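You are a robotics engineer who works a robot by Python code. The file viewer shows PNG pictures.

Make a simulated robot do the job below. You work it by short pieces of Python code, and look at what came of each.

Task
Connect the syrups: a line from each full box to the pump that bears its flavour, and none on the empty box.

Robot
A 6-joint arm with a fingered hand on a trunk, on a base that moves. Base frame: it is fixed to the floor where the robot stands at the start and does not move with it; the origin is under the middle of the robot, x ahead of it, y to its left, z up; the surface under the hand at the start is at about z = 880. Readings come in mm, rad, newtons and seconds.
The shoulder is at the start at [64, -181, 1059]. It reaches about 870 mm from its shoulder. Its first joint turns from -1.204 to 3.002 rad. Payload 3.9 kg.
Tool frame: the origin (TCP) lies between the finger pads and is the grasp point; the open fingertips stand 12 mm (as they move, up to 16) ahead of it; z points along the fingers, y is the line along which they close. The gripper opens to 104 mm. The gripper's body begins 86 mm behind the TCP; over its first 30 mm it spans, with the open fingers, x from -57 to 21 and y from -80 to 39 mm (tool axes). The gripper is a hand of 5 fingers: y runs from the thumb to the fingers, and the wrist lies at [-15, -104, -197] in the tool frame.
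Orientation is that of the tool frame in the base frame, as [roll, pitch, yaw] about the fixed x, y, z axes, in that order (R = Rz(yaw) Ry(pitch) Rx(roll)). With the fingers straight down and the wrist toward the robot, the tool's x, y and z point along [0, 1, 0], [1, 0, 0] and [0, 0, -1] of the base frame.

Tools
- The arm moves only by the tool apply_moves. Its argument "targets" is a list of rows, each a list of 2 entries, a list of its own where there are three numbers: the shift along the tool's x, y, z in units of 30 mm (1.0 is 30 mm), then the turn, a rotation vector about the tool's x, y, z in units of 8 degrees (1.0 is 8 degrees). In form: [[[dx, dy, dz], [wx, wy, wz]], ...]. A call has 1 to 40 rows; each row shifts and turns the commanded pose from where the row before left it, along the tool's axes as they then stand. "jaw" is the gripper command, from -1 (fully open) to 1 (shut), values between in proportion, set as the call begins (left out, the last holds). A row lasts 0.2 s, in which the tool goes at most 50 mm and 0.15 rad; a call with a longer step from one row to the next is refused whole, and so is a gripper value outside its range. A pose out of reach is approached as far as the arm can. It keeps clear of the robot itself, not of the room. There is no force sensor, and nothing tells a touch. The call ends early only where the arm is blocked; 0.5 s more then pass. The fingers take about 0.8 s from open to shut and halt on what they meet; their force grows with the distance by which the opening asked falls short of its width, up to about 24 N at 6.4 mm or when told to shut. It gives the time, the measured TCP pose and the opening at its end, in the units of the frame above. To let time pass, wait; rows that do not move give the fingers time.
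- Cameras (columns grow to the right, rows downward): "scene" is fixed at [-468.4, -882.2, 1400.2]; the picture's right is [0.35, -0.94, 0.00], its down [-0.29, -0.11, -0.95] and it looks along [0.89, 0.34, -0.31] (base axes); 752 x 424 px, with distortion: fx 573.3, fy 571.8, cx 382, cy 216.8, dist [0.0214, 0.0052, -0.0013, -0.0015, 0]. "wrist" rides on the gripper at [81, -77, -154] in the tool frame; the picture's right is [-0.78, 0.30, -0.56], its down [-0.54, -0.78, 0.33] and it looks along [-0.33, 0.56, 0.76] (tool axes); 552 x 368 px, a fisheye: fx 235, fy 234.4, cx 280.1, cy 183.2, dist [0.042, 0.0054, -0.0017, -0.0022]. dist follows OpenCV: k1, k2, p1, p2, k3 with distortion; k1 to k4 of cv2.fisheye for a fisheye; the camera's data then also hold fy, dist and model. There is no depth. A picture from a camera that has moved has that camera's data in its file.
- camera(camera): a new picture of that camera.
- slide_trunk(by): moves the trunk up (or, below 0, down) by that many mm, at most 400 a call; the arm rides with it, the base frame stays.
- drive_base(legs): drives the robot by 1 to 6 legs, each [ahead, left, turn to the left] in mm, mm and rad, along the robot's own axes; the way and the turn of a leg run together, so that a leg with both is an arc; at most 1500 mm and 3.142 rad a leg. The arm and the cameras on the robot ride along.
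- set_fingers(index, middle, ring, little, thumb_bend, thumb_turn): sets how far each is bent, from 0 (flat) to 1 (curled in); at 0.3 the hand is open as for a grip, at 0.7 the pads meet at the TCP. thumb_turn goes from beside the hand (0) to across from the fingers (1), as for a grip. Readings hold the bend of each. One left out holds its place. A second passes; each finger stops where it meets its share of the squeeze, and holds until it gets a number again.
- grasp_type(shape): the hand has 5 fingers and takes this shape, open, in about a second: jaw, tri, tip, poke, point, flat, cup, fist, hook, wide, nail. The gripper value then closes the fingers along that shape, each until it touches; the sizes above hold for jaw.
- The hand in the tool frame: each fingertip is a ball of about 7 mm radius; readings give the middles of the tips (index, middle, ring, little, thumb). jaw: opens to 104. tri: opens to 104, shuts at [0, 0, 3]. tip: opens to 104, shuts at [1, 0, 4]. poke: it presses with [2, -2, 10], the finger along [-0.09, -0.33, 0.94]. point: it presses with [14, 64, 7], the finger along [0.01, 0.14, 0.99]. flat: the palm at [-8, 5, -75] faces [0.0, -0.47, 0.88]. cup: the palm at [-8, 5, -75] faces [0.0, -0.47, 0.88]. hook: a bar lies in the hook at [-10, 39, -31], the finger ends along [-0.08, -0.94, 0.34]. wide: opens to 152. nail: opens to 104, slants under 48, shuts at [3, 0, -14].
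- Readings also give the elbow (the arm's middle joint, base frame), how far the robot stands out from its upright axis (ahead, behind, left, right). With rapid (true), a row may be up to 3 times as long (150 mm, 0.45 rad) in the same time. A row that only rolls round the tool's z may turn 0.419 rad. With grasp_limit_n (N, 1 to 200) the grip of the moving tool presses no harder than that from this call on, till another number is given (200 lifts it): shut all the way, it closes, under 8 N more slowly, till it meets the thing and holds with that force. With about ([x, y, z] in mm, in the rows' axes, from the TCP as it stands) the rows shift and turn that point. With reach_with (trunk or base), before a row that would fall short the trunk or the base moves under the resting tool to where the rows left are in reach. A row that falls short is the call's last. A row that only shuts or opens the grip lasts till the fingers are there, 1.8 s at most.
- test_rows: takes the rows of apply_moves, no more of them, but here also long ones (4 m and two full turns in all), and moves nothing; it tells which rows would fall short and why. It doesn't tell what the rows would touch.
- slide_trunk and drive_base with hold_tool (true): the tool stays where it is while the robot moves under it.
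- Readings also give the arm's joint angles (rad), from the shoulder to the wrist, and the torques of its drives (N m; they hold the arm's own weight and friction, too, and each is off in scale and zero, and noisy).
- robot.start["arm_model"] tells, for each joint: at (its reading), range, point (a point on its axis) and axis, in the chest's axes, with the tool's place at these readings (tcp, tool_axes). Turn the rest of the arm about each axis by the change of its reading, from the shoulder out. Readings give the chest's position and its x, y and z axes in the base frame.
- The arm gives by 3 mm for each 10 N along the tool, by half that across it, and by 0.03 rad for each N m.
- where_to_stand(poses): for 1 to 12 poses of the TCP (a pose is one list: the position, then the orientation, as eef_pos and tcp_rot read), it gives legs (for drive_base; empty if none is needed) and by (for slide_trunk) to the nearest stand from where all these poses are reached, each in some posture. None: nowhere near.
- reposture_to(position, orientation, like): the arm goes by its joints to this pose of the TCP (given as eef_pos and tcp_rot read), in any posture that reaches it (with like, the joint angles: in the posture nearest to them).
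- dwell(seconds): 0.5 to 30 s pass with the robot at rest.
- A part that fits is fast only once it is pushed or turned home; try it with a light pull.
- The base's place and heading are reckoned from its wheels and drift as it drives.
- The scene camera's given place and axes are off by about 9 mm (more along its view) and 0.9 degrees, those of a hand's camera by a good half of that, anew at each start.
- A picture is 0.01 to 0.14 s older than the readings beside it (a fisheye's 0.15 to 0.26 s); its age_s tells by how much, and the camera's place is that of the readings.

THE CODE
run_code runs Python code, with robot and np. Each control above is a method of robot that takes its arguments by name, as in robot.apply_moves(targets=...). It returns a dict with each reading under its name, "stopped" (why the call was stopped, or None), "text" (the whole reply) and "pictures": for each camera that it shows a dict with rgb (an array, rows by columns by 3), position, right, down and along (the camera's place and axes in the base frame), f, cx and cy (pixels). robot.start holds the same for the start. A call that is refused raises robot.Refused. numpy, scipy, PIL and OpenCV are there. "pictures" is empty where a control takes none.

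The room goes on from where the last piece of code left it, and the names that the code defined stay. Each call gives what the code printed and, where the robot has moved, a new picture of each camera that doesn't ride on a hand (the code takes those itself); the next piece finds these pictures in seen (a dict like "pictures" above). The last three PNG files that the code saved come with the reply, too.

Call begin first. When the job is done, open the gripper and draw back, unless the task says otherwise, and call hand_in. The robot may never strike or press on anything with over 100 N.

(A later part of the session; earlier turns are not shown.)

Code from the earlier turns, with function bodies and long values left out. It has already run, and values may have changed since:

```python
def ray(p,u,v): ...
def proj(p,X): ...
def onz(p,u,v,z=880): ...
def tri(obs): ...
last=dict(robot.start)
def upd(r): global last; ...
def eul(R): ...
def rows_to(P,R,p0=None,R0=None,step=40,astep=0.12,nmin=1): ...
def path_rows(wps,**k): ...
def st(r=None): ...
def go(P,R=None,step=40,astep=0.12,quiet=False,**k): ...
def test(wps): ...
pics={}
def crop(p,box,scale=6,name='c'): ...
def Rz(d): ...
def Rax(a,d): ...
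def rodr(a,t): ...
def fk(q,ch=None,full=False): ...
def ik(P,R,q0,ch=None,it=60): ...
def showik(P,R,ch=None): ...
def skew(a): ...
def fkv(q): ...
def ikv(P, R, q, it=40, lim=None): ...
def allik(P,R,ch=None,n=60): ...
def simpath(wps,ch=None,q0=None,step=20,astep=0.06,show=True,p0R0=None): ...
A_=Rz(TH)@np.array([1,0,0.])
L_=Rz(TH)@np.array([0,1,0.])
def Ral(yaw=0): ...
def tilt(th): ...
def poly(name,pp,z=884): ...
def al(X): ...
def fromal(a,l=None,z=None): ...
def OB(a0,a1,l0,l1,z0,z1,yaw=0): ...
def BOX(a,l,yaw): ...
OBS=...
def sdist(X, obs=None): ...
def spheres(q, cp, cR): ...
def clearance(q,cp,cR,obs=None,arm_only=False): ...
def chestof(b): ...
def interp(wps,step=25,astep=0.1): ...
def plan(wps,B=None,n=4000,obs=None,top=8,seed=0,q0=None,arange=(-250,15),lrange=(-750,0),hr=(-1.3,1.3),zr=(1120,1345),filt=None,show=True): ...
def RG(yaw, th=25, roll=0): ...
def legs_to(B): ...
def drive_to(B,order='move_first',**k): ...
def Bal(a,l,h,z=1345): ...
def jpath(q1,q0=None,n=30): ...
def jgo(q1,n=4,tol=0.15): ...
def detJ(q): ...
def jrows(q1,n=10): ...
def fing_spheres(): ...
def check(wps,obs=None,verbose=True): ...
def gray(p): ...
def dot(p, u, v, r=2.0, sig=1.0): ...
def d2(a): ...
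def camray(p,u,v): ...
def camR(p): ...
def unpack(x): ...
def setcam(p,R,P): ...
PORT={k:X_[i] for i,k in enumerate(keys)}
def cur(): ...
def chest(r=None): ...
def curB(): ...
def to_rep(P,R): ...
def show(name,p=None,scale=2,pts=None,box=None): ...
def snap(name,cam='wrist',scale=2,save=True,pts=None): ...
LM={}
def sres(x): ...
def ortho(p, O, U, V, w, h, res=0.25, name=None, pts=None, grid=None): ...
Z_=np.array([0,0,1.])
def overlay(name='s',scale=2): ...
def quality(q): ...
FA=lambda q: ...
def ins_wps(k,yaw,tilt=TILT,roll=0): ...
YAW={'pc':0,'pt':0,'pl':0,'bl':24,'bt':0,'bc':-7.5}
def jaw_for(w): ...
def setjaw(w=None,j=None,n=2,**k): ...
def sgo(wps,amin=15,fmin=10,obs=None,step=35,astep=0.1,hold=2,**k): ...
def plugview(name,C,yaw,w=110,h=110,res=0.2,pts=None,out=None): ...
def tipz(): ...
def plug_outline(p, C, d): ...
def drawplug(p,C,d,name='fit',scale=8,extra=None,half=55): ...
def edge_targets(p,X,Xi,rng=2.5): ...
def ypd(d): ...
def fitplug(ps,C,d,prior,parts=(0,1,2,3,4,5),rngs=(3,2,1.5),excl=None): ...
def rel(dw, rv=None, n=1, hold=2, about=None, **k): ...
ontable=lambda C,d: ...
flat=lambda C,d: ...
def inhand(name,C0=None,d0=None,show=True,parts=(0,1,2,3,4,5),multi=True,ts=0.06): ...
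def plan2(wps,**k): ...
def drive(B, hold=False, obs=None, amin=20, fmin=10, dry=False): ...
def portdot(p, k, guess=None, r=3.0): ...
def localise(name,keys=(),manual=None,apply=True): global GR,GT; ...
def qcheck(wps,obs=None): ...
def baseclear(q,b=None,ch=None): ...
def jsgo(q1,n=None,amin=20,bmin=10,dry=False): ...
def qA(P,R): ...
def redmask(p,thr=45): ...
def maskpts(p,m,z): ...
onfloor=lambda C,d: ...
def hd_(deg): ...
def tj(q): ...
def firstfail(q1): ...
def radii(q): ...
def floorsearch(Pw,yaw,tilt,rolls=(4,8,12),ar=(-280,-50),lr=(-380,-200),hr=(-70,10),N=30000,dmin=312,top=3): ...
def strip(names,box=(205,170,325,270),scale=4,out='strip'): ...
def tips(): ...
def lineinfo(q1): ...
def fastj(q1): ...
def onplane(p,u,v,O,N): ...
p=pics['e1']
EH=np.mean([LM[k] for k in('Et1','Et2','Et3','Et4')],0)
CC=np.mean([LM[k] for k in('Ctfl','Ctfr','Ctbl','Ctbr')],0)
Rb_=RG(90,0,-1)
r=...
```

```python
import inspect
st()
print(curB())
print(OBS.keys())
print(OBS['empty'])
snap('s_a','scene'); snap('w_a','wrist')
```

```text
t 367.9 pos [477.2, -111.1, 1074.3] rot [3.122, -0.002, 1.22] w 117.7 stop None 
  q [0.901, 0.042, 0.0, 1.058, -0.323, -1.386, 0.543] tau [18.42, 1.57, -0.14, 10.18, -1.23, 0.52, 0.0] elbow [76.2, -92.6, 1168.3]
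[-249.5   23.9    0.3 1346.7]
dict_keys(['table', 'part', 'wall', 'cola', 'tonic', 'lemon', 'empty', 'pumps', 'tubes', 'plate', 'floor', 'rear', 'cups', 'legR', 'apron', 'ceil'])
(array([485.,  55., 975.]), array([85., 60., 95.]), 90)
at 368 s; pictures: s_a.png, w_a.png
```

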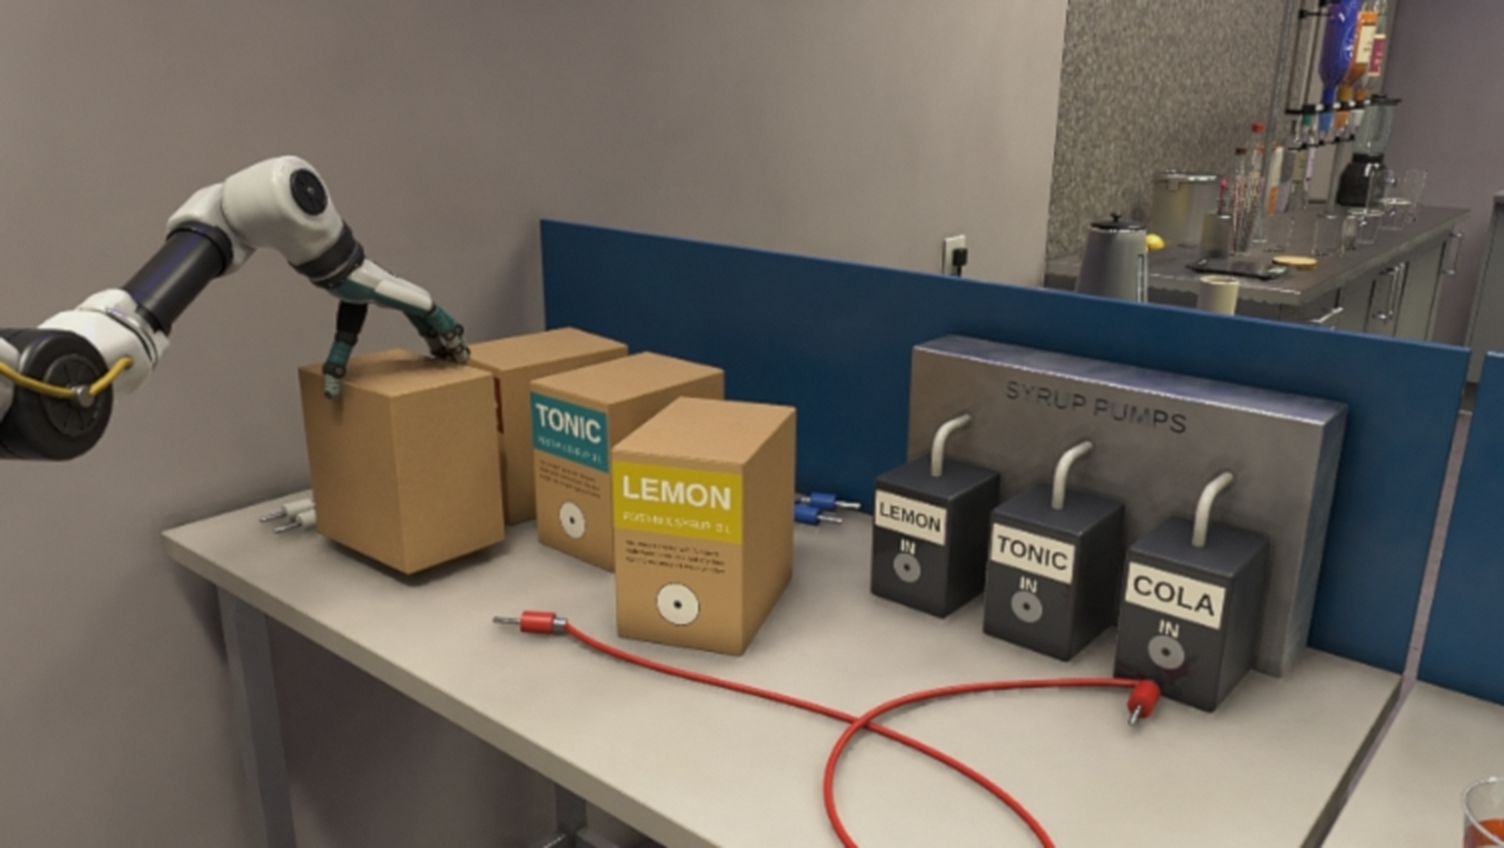

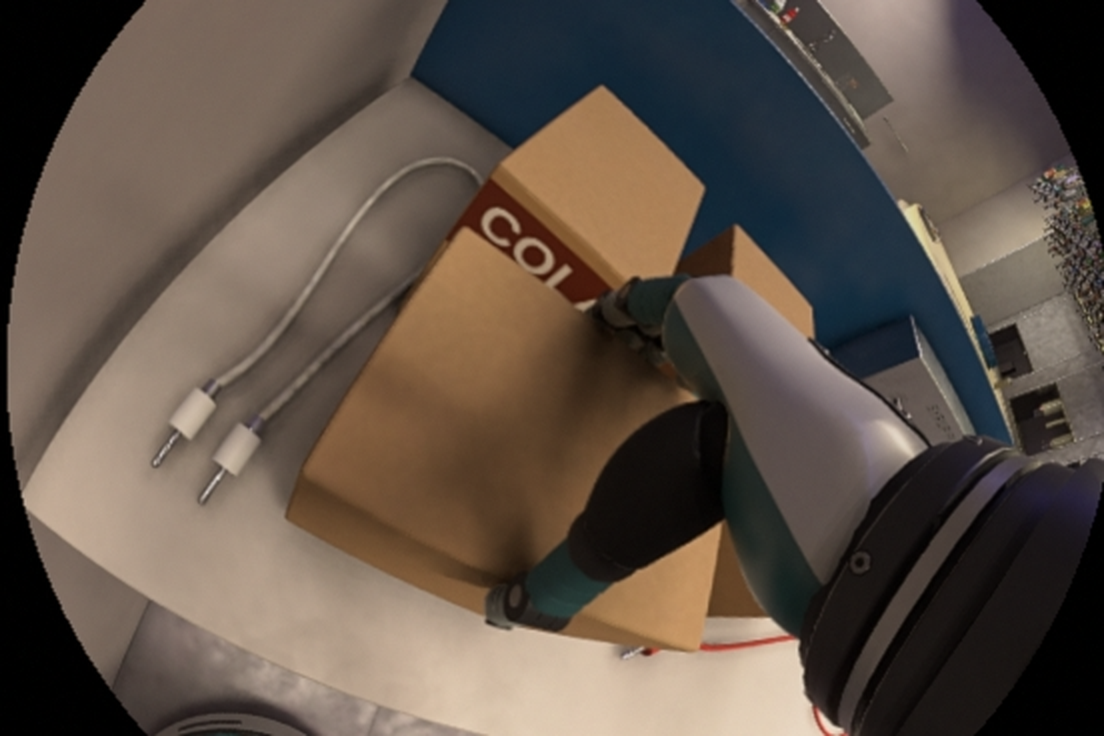

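```python
P,R=cur()
print(al(P))
NOE={k:v for k,v in OBS.items() if k!='empty'}
print(check([(P+np.array([0,0,200.]),R)],obs=NOE))
r=sgo([(P+np.array([0,0,200.]),R)],obs=NOE,fmin=0,step=12)
st(); print(al(cur()[0]))
snap('s_a','scene'); snap('w_a','wrist')
```

```text
[ 487.2   57.9 1074.3]
 chk ok True s 0.31 m 0.32 arm {} fing {'cola': 34} [ 1.28  0.04  1.   -0.33 -1.69  0.43]
(np.True_, 78, 34)
 chk ok True s 0.31 m 0.32 arm {} fing {'cola': 34} [ 1.28  0.04  1.   -0.33 -1.69  0.43]
 at [ 487.4   56.7 1274.5] err [ 0.2 -1.1  0.2] rot err deg [0. 0. 0.] w 118.7
t 372.1 pos [477.0, -112.2, 1274.5] rot [3.122, -0.002, 1.22] w 118.7 stop None 
  q [1.281, 0.04, 0.0, 1.004, -0.33, -1.689, 0.428] tau [19.49, 0.26, -0.18, 8.88, -1.13, 0.55, 0.03] elbow [121.0, -80.3, 1281.8]
[ 487.4   56.7 1274.5]
at 372 s; pictures: scene, s_a.png, w_a.png
```

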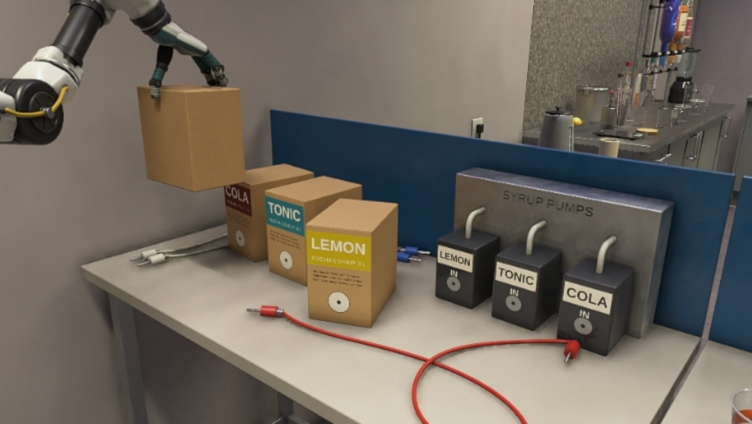

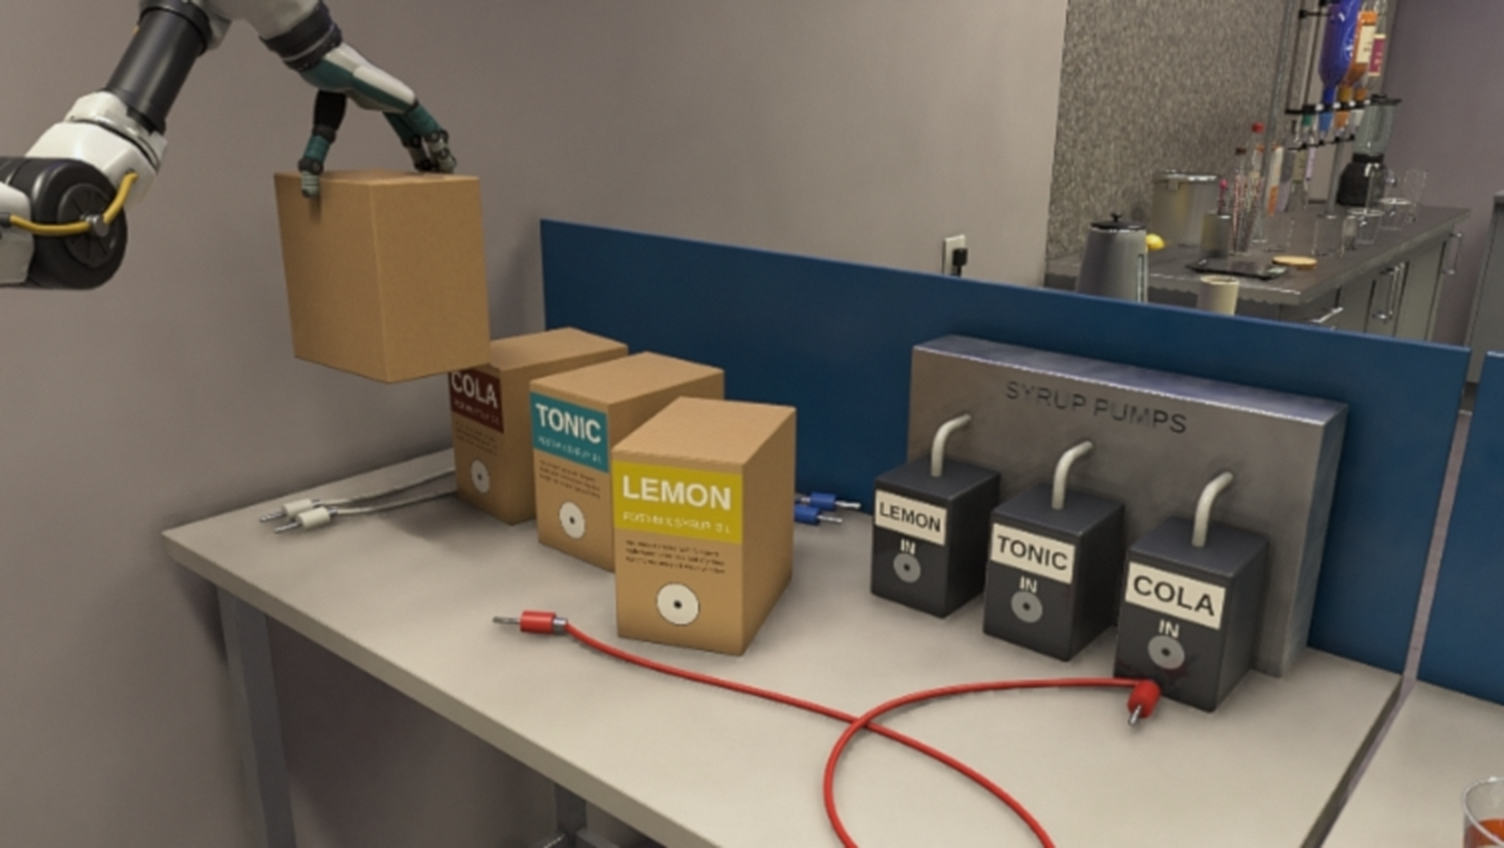

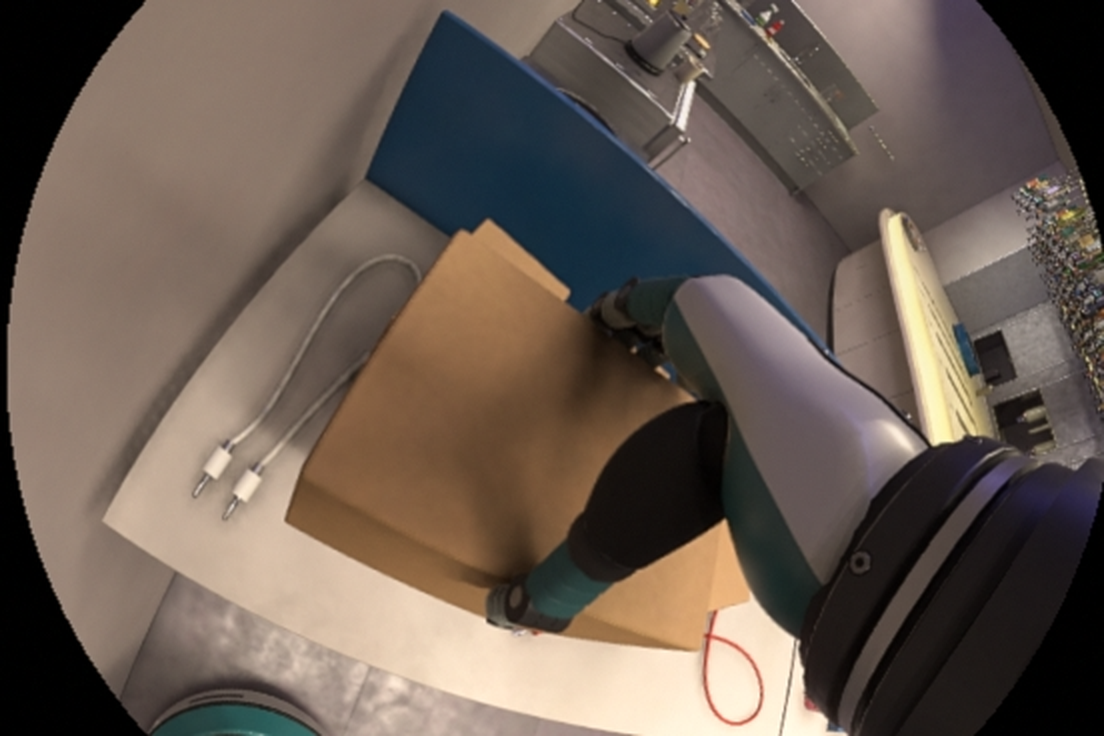

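```python
p=pics['s_a']
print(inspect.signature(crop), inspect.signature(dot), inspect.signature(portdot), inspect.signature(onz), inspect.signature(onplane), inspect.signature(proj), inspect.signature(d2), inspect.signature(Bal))
u,v=d2((480,477)); print(al(onz(p,u,v,927.3)))
u,v=d2((572,520)); print(al(onz(p,u,v,927.3)))
# box corners: near vertical edge (a-, l-)
for nm,xy in dict(b1=(389,381),t1=(373,176),b2=(295,356),t2=(275,174),b3=(490,364),t3=(479,176)).items():
    u,v=d2(xy)
    print(nm, al(onplane(p,u,v,fromal(425,-31,0),L_ if nm[1] in '13' else A_)))
print(PORT, YAW)
B=curB(); print(al(np.r_[B[:2],0]), B)
print(drive(Bal(-30,-150,B[2]),dry=True,obs=NOE))
```

```text
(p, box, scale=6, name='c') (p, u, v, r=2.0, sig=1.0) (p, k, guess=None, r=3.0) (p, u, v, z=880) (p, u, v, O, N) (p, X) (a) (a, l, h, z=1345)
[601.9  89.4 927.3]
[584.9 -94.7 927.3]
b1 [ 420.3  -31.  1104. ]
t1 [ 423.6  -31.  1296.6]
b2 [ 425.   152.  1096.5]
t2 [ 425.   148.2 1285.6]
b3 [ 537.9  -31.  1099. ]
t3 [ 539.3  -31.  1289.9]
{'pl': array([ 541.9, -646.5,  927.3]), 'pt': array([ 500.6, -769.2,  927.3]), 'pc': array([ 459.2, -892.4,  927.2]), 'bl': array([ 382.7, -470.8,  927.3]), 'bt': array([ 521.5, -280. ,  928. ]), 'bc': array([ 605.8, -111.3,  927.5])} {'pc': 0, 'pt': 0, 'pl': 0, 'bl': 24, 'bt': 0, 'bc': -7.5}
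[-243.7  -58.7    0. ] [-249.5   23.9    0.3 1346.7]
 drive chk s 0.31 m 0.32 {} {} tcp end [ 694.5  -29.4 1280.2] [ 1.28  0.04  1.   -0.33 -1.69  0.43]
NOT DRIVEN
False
at 372 s; pictures: none, as the robot has not moved
```

```python
PORT['bc']=fromal(601.5,89.4,927.3); YAW['bc']=-8.5
drive(Bal(-12,-160,B[2]),obs=NOE)
st(); print(al(cur()[0]))
snap('s_a','scene'); snap('w_a','wrist')
```

```text
drive chk s 0.31 m 0.32 {} {} tcp end [ 712.5  -39.4 1280.2] [ 1.28  0.04  1.   -0.33 -1.69  0.43]
 base [  -4.8 -165.9] 0.26 tcp [ 723.7  -53.  1274.1] stop None w 118.7
t 374.6 pos [662.4, -295.3, 1274.1] rot [3.122, -0.002, 1.215] w 118.7 stop None 
  q [1.279, 0.038, 0.0, 1.005, -0.332, -1.691, 0.428] tau [19.29, 0.45, -0.17, 8.26, -1.08, 0.6, 0.03] elbow [312.8, -263.5, 1282.0]
[ 723.7  -53.  1274.1]
at 375 s; pictures: scene, s_a.png, w_a.png
```

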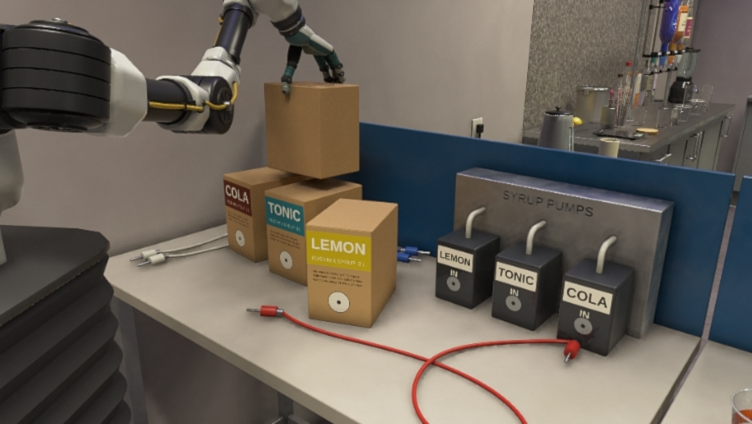

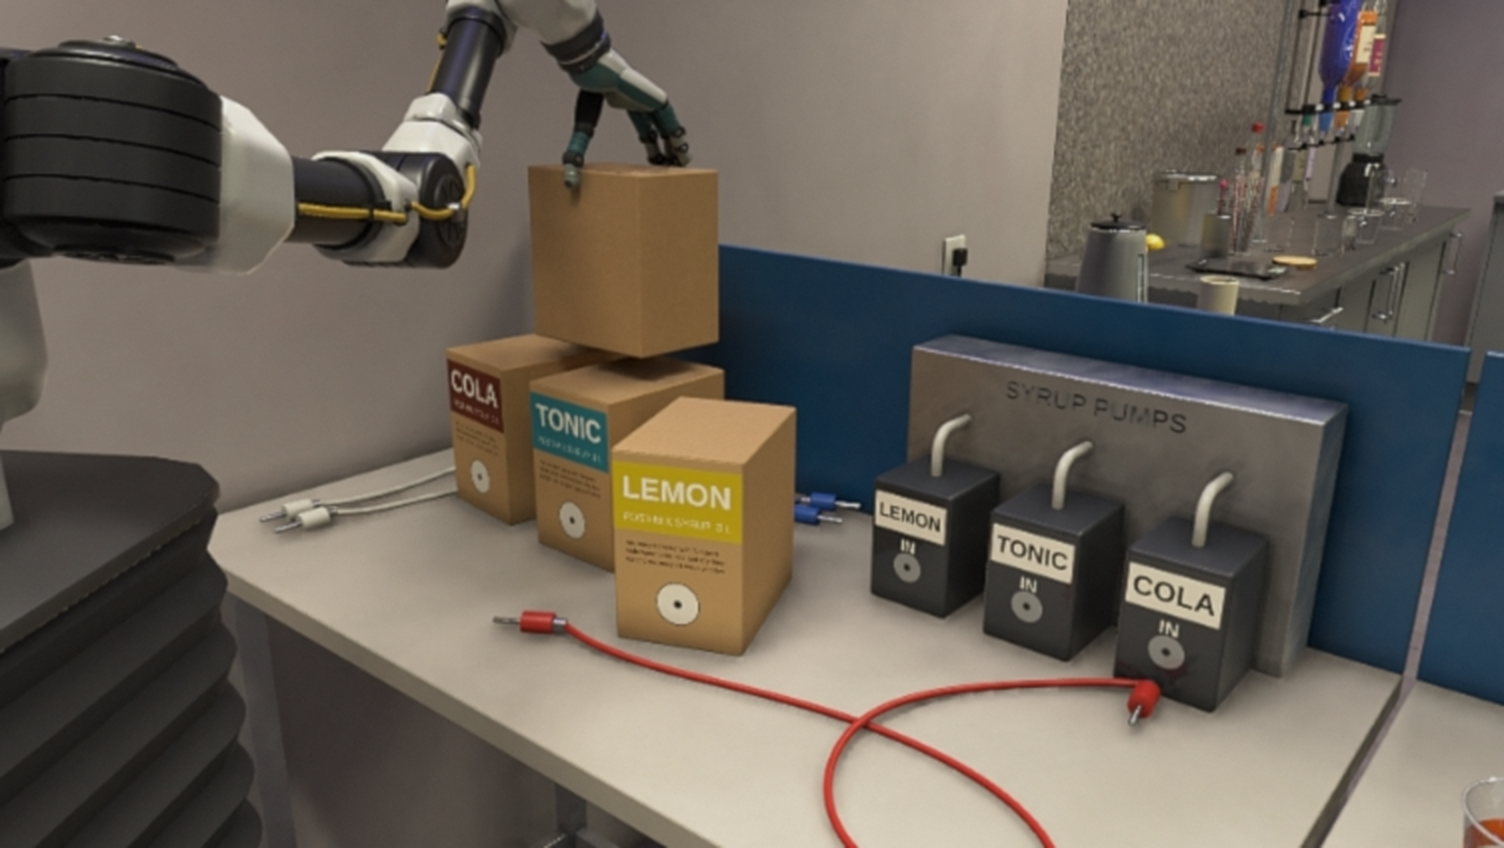

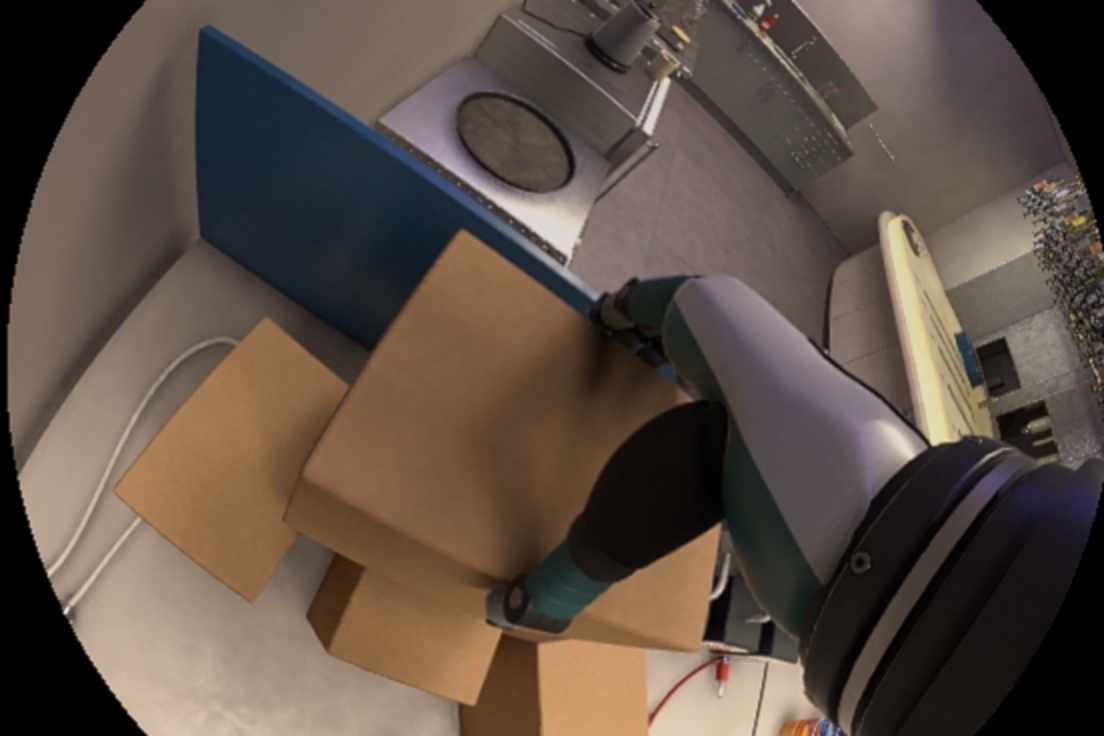

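```python
p=pics['s_a']
for xy in [(641,358),(536,333),(718,341)]:
    print(al(onz(p,*d2(xy),1101)))
for xy in [(640,171),(529,167),(717,169)]:
    print(al(onplane(p,*d2(xy),fromal(661,0,0),A_)))
P,R=cur()
sgo([(fromal(716,-35,1272),R),(fromal(716,-35,1252),R)],obs=NOE,fmin=0,step=8)
st()
for i in range(3):
    rel(np.array([0,0,-2.5])); st()
snap('s_a','scene')
```

```text
[ 657.  -131.7 1101. ]
[ 657.1   40.9 1101. ]
[ 771.4 -137.9 1101. ]
[ 661.  -131.9 1294.8]
[ 661.    43.2 1287.4]
[ 661.  -236.9 1303.7]
 chk ok True s 0.31 m 0.32 arm {} fing {} [ 1.23  0.    1.02 -0.36 -1.67  0.46]
 at [ 715.1  -36.  1250.6] err [-0.9 -1.  -1.4] rot err deg [0. 0. 0.] w 118.8
t 376.3 pos [660.0, -276.4, 1250.6] rot [3.122, -0.002, 1.215] w 118.8 stop None 
  q [1.229, 0.002, 0.0, 1.025, -0.358, -1.667, 0.457] tau [19.32, 0.33, 0.06, 8.91, -1.05, 0.59, 0.05] elbow [302.2, -253.8, 1261.4]
t 377.0 pos [659.9, -275.2, 1251.1] rot [3.122, -0.004, 1.215] w 118.8 stop None 
  q [1.227, 0.002, 0.0, 1.023, -0.358, -1.663, 0.459] tau [18.81, 0.34, -0.29, 8.25, -0.96, 0.61, 0.06] elbow [302.2, -253.8, 1261.4]
t 377.7 pos [660.9, -276.3, 1249.7] rot [3.116, -0.003, 1.212] w 118.8 stop None 
  q [1.22, 0.002, 0.0, 1.03, -0.361, -1.662, 0.459] tau [17.77, -0.23, 0.01, 6.4, -0.64, 0.37, 0.02] elbow [302.6, -254.8, 1262.3]
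t 378.6 pos [661.3, -276.0, 1249.2] rot [3.111, -0.003, 1.216] w 118.8 stop None 
  q [1.218, 0.002, 0.0, 1.028, -0.36, -1.655, 0.461] tau [15.14, 0.55, -0.09, 4.83, -0.33, 0.15, -0.05] elbow [303.5, -248.8, 1261.2]
at 379 s; pictures: scene, s_a.png
```

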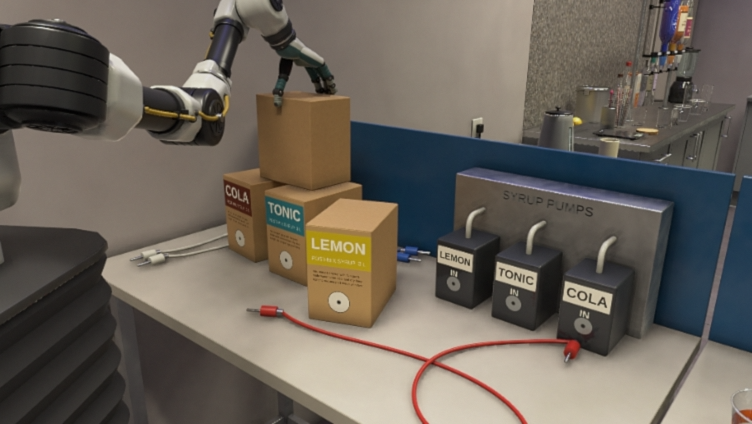

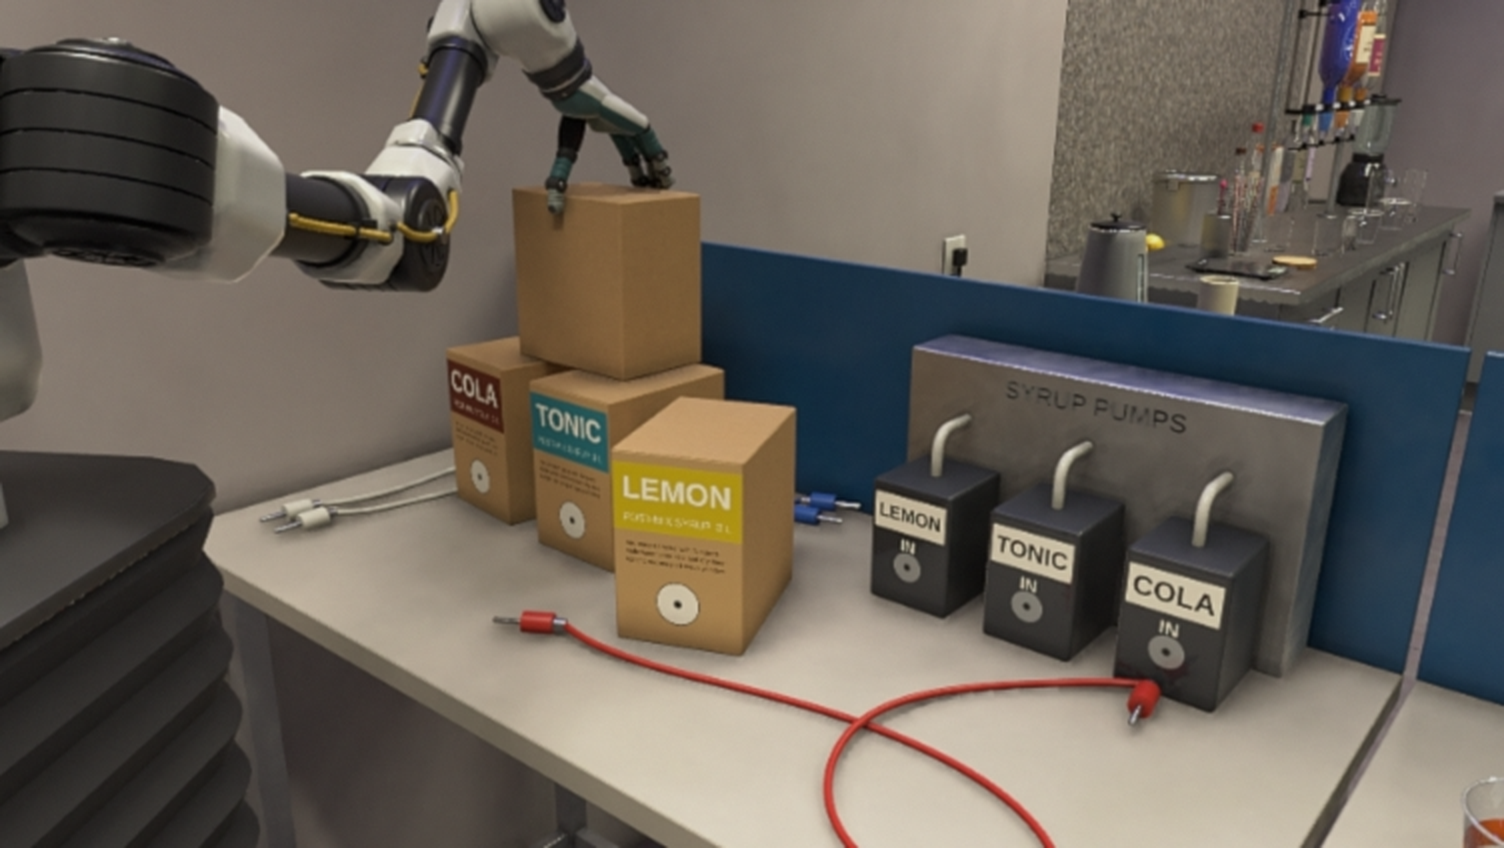

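```python
rel(np.array([0,0,2.5])); st()
EGRASP=dict(P=cur()[0].copy(),R=cur()[1].copy(),B=curB().copy(),q=np.array(last['joint_pos']) if 'joint_pos' in last else None)
print(last.keys())
for j in (0.0,-0.3,-0.6,-1):
    setjaw(j=j,n=3); st()
print(tips())
snap('s_a','scene'); snap('w_a','wrist')
```

```text
t 379.3 pos [660.9, -276.3, 1248.8] rot [3.115, -0.003, 1.216] w 117.1 stop None 
  q [1.222, 0.002, 0.0, 1.026, -0.358, -1.658, 0.459] tau [16.33, 0.06, -0.18, 6.74, -0.72, 0.19, -0.03] elbow [304.0, -251.2, 1260.6]
dict_keys(['stopped', 'text', 'time', 'eef_pos', 'tcp_rot', 'grip_width', 'shape', 'bend', 'fingertips', 'joint angles', 'joint torques', 'elbow', "joints allow a turn about the tool's z of", 'trunk travel left (down, up)', 'robot x, y, heading', 'stands out', 'chest position', 'chest axes', 'pictures'])
 jaw w 118.8 [7.5, 65.2, -0.7] [-11.2, 64.2, 0.0] [1.1, -67.3, -3.3]
t 380.1 pos [660.9, -276.4, 1248.4] rot [3.113, -0.005, 1.218] w 118.8 stop None 
  q [1.22, 0.002, 0.0, 1.031, -0.36, -1.658, 0.457] tau [16.05, 0.25, -0.15, 6.55, -0.76, 0.06, -0.01] elbow [301.3, -255.9, 1261.8]
 jaw w 116.6 [7.5, 65.2, -0.7] [-10.8, 64.1, 0.9] [0.7, -67.3, -2.9]
t 381.0 pos [659.1, -276.3, 1249.5] rot [3.113, -0.005, 1.216] w 116.6 stop None 
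  q [1.22, 0.002, 0.0, 1.03, -0.36, -1.66, 0.459] tau [16.54, 1.03, -0.05, 5.96, -0.62, 0.13, -0.01] elbow [301.3, -255.9, 1261.8]
 jaw w 121.2 [6.6, 67.8, -2.1] [-10.8, 66.6, -1.7] [1.1, -70.7, -4.0]
t 382.3 pos [659.4, -276.1, 1247.4] rot [3.123, -0.003, 1.215] w 121.2 stop None 
  q [1.222, 0.002, 0.0, 1.025, -0.358, -1.663, 0.461] tau [18.17, 0.91, -0.16, 7.69, -0.99, 0.5, 0.02] elbow [300.6, -253.9, 1261.8]
 jaw w 151.2 [5.3, 82.7, -13.6] [-11.1, 82.8, -13.5] [0.3, -83.6, -16.7]
t 383.5 pos [659.6, -276.2, 1247.3] rot [3.121, -0.003, 1.215] w 151.2 stop None 
  q [1.22, 0.002, 0.0, 1.026, -0.358, -1.663, 0.459] tau [18.34, 0.1, 0.05, 7.59, -0.9, 0.46, 0.01] elbow [300.6, -253.9, 1261.8]
 w 151.2 [5.3, 82.7, -13.6] [-11.1, 82.8, -13.5] [0.3, -83.6, -16.7]
None
at 384 s; pictures: scene, s_a.png, w_a.png
```

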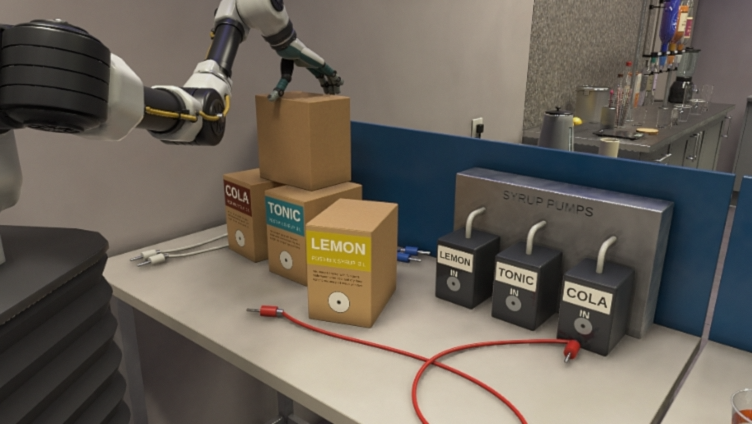

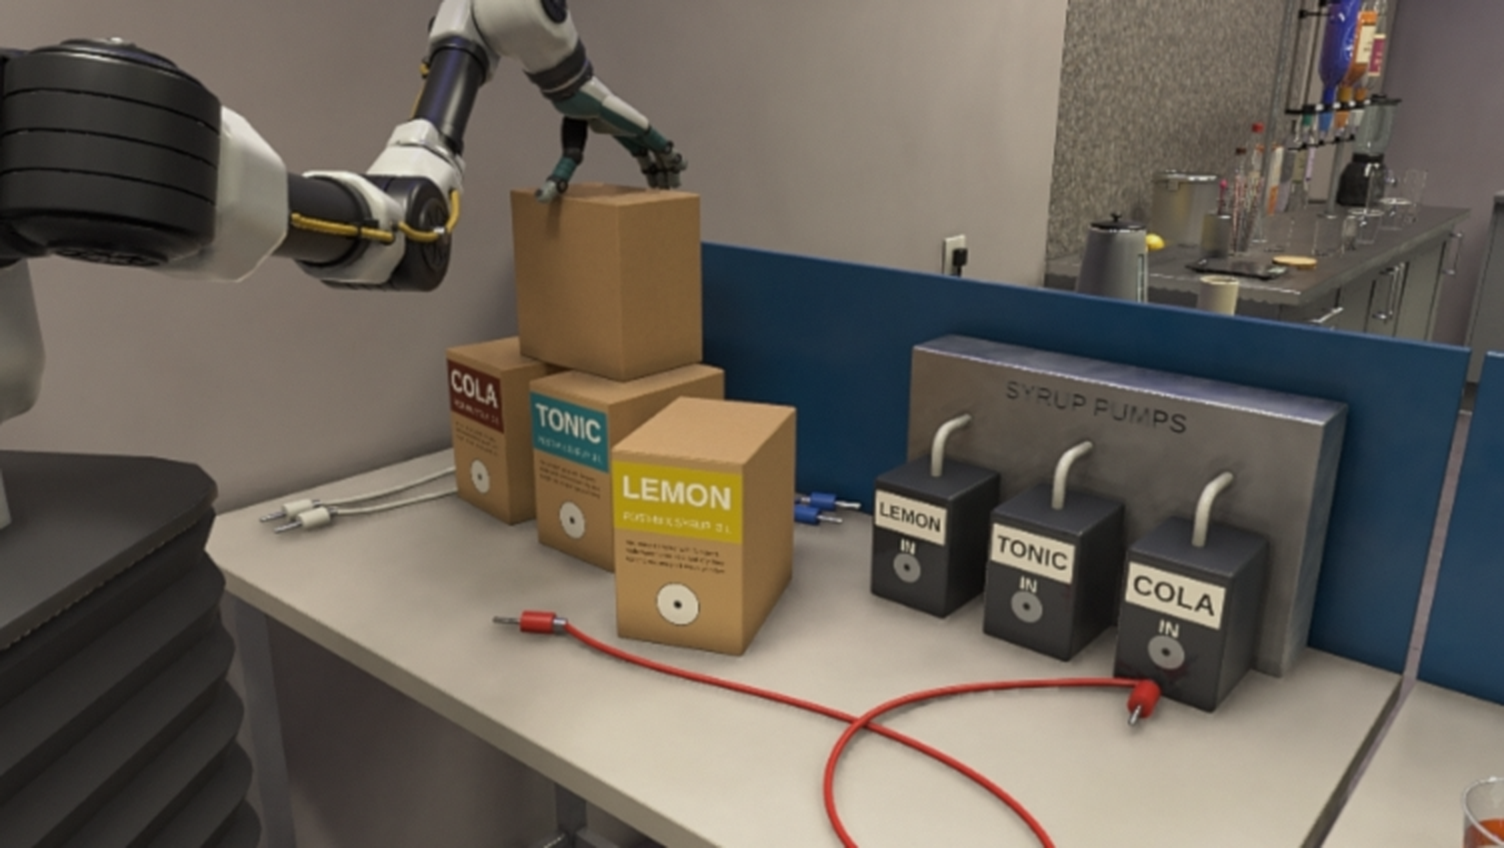

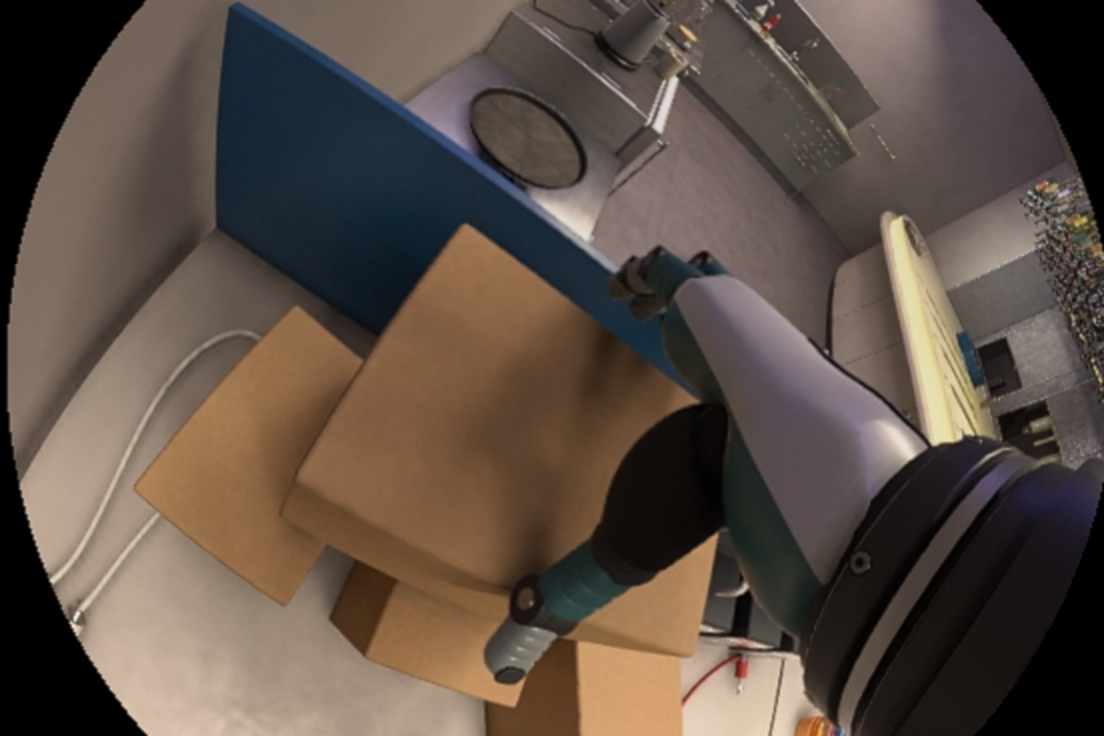

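```python
P,R=cur()
sgo([(P+np.array([0,0,55.]),R)],obs=NOE,fmin=0,step=15)
OBS['empty']=(np.array([712.,-33.,1168.]),np.array([86.,61.,95.]),90)
B=curB()
drive(Bal(-200,-160,B[2]),obs=NOE)
upd(robot.grasp_type(shape='tri')); st()
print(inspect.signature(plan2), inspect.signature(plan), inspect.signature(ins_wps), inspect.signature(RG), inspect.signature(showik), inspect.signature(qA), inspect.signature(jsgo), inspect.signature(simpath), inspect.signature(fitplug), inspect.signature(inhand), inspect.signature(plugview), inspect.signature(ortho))
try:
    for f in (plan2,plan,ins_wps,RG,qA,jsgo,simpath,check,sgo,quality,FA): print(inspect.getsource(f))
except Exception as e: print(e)
```

```text
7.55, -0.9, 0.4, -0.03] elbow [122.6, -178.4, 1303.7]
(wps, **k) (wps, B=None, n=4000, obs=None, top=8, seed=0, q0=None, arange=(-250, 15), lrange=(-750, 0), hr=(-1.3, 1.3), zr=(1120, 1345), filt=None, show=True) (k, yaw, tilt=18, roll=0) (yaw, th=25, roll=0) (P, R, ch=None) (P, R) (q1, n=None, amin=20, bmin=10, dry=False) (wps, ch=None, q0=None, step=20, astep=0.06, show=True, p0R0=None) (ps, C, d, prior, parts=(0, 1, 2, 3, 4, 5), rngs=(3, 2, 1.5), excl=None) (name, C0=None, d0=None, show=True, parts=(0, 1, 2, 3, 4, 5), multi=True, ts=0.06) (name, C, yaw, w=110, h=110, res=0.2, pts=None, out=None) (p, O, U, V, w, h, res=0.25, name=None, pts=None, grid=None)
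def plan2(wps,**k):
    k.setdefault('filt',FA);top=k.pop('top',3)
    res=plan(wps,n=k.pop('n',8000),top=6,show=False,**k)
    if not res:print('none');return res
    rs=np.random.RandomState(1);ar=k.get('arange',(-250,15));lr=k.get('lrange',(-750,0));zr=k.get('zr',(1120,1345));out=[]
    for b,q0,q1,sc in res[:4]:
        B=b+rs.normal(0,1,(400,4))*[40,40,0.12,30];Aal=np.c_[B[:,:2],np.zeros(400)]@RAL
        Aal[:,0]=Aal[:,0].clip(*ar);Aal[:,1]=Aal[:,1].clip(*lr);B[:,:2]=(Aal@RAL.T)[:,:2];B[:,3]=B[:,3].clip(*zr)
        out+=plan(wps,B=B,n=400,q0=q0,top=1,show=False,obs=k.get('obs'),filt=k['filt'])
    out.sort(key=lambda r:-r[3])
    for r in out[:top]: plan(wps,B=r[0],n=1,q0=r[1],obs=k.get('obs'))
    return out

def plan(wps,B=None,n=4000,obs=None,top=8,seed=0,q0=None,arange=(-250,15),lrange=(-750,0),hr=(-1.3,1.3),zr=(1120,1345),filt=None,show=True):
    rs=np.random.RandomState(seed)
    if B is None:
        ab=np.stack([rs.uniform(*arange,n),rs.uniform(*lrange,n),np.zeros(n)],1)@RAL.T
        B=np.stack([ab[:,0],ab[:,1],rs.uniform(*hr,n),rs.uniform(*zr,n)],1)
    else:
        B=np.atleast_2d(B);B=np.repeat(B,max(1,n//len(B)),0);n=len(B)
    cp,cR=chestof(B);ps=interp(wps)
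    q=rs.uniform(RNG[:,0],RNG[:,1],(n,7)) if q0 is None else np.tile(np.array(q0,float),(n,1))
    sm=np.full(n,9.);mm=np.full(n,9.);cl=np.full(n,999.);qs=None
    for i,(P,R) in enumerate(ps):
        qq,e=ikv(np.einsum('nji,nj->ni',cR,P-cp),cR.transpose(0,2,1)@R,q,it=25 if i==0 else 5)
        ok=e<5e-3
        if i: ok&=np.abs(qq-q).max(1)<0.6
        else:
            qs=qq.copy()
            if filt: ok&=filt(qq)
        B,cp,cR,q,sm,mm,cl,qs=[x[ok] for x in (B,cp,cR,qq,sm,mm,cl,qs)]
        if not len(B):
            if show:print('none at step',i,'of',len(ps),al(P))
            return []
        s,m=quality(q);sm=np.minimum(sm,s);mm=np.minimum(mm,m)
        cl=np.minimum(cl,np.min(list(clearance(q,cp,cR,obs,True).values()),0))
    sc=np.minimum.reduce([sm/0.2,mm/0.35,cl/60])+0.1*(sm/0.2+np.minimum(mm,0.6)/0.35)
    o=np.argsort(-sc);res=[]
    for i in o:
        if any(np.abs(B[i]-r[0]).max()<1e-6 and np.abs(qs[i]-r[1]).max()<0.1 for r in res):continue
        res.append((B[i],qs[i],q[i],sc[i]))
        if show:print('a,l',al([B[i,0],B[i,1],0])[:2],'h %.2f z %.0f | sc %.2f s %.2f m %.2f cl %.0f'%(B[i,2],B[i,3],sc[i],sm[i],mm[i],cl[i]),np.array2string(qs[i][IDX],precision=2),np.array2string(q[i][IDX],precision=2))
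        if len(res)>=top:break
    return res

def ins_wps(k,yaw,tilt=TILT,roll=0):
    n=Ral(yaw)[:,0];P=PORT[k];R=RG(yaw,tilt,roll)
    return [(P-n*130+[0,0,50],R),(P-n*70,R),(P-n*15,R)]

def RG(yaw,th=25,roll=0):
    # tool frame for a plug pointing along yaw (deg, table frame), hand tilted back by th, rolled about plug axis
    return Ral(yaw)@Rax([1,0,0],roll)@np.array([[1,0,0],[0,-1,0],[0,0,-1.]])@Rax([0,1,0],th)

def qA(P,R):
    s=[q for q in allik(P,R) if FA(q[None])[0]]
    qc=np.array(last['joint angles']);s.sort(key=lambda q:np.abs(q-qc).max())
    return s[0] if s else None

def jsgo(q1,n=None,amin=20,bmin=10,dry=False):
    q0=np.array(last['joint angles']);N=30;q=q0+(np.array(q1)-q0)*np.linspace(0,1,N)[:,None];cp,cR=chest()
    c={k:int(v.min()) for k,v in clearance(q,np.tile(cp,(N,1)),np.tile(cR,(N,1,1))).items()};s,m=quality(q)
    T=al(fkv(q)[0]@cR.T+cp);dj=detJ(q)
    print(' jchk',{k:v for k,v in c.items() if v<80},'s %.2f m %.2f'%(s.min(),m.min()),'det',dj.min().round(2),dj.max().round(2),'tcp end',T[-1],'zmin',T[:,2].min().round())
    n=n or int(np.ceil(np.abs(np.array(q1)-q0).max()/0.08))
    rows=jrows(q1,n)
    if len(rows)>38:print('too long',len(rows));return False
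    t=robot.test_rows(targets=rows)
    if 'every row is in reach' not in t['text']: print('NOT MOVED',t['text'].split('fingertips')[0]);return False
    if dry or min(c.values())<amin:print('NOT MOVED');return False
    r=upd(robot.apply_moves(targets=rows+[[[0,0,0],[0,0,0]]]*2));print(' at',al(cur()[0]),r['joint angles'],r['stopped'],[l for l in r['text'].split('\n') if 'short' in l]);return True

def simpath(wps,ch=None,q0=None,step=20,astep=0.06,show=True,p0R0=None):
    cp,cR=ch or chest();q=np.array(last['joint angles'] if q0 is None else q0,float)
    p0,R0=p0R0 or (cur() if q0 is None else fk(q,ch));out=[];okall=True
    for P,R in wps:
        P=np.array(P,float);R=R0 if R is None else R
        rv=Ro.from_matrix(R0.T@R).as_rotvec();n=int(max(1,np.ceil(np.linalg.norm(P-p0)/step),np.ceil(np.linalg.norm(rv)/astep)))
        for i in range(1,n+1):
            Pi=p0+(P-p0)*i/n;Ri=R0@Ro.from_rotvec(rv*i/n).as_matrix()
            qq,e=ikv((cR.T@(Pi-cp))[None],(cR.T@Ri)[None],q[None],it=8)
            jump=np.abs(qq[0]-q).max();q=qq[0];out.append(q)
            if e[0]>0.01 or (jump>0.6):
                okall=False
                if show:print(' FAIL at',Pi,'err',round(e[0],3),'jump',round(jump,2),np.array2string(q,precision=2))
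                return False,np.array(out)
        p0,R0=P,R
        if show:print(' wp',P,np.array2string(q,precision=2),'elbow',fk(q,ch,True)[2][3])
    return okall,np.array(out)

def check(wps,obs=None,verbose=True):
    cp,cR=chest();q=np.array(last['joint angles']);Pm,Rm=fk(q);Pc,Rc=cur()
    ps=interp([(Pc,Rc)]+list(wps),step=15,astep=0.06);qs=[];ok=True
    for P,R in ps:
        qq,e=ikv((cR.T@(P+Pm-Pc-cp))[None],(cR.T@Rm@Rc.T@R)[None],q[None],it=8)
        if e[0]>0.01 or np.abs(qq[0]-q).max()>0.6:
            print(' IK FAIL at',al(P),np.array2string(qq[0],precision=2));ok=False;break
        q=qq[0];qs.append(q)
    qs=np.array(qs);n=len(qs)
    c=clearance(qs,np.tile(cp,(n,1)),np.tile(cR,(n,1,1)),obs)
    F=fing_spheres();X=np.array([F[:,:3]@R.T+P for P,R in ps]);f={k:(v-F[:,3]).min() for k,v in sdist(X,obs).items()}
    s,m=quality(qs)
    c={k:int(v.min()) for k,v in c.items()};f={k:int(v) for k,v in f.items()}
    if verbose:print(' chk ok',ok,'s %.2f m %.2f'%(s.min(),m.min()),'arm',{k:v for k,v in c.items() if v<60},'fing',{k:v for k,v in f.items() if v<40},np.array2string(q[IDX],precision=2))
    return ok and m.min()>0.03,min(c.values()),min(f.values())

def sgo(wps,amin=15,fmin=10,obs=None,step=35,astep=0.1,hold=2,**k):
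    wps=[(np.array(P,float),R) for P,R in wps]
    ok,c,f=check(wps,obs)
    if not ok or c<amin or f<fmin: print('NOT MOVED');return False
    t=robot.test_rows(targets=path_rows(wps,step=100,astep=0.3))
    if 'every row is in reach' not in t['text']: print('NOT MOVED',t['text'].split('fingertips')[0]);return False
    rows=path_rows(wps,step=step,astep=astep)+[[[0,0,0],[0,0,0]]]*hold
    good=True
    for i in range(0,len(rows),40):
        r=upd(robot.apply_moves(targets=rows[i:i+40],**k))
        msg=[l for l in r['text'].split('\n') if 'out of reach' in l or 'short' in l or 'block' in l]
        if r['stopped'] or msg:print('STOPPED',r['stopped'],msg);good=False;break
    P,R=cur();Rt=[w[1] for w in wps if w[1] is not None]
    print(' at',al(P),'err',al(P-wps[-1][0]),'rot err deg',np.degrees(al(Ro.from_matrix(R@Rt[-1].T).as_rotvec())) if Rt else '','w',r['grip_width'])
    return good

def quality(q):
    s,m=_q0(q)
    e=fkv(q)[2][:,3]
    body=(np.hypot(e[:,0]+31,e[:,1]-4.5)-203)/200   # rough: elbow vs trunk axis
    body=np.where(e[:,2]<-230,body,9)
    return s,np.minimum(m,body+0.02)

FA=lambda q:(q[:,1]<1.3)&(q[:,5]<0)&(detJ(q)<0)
at 388 s; pictures: scene
```

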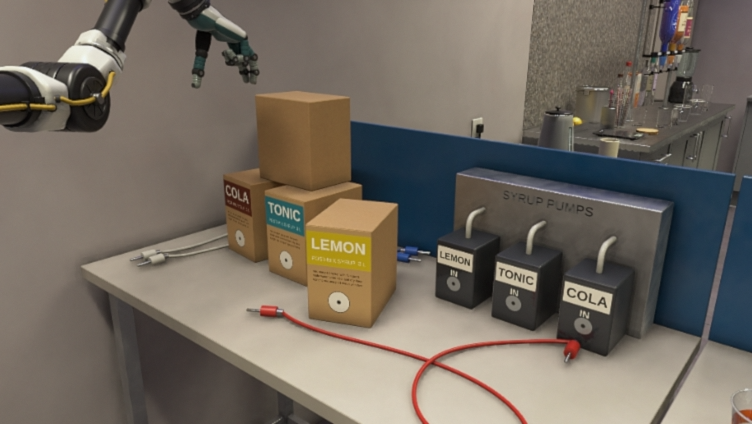

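```python
import time
t0=time.time()
for tilt,roll in [(18,0),(18,20),(15,30),(12,15),(25,20),(25,40)]:
    print(tilt,roll); plan2(ins_wps('bc',-8.5,tilt,roll),arange=(-290,15),lrange=(-400,-10),top=2,n=4000)
print(time.time()-t0)
```

```text
18 0
none
18 20
a,l [-91.4 -22.8] h 0.25 z 1345 | sc 0.43 s 0.14 m 0.11 cl 54 [ 0.61 -0.26  1.24 -0.64 -1.89  2.41] [ 0.95 -0.06  0.49 -0.44 -1.5   2.55]
a,l [ -65.1 -101.6] h 0.36 z 1344 | sc 0.35 s 0.12 m 0.09 cl 54 [ 0.66 -0.29  1.15 -0.64 -1.91  2.56] [ 0.98 -0.08  0.43 -0.44 -1.52  2.68]
15 30
a,l [ -80.9 -114.3] h 0.34 z 1345 | sc 0.52 s 0.12 m 0.15 cl 50 [ 0.66 -0.26  1.21 -0.47 -1.85  2.56] [ 1.   -0.05  0.45 -0.28 -1.42  2.62]
a,l [ -75.9 -152.5] h 0.42 z 1340 | sc 0.50 s 0.09 m 0.14 cl 50 [ 0.7  -0.23  1.16 -0.44 -1.86  2.63] [ 1.04 -0.03  0.39 -0.26 -1.42  2.68]
12 15
none
25 20
a,l [-112.9  -10. ] h 0.30 z 1345 | sc 0.64 s 0.18 m 0.18 cl 68 [ 0.57 -0.19  1.28 -0.67 -1.83  2.48] [ 0.88 -0.01  0.58 -0.49 -1.46  2.62]
a,l [-127.  -10.] h 0.33 z 1345 | sc 0.60 s 0.15 m 0.17 cl 68 [ 0.59 -0.13  1.27 -0.61 -1.84  2.5 ] [ 0.92  0.04  0.51 -0.46 -1.43  2.63]
25 40
a,l [-153.5  -10. ] h 0.27 z 1345 | sc 1.10 s 0.19 m 0.32 cl 68 [ 0.54 -0.08  1.41 -0.3  -1.69  2.55] [ 0.87  0.08  0.66 -0.17 -1.26  2.57]
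a,l [-152.3  -10. ] h 0.26 z 1345 | sc 1.09 s 0.19 m 0.32 cl 68 [ 0.54 -0.08  1.41 -0.31 -1.69  2.55] [ 0.87  0.07  0.66 -0.17 -1.26  2.57]
13.819857597351074
at 388 s; pictures: none, as the robot has not moved
```

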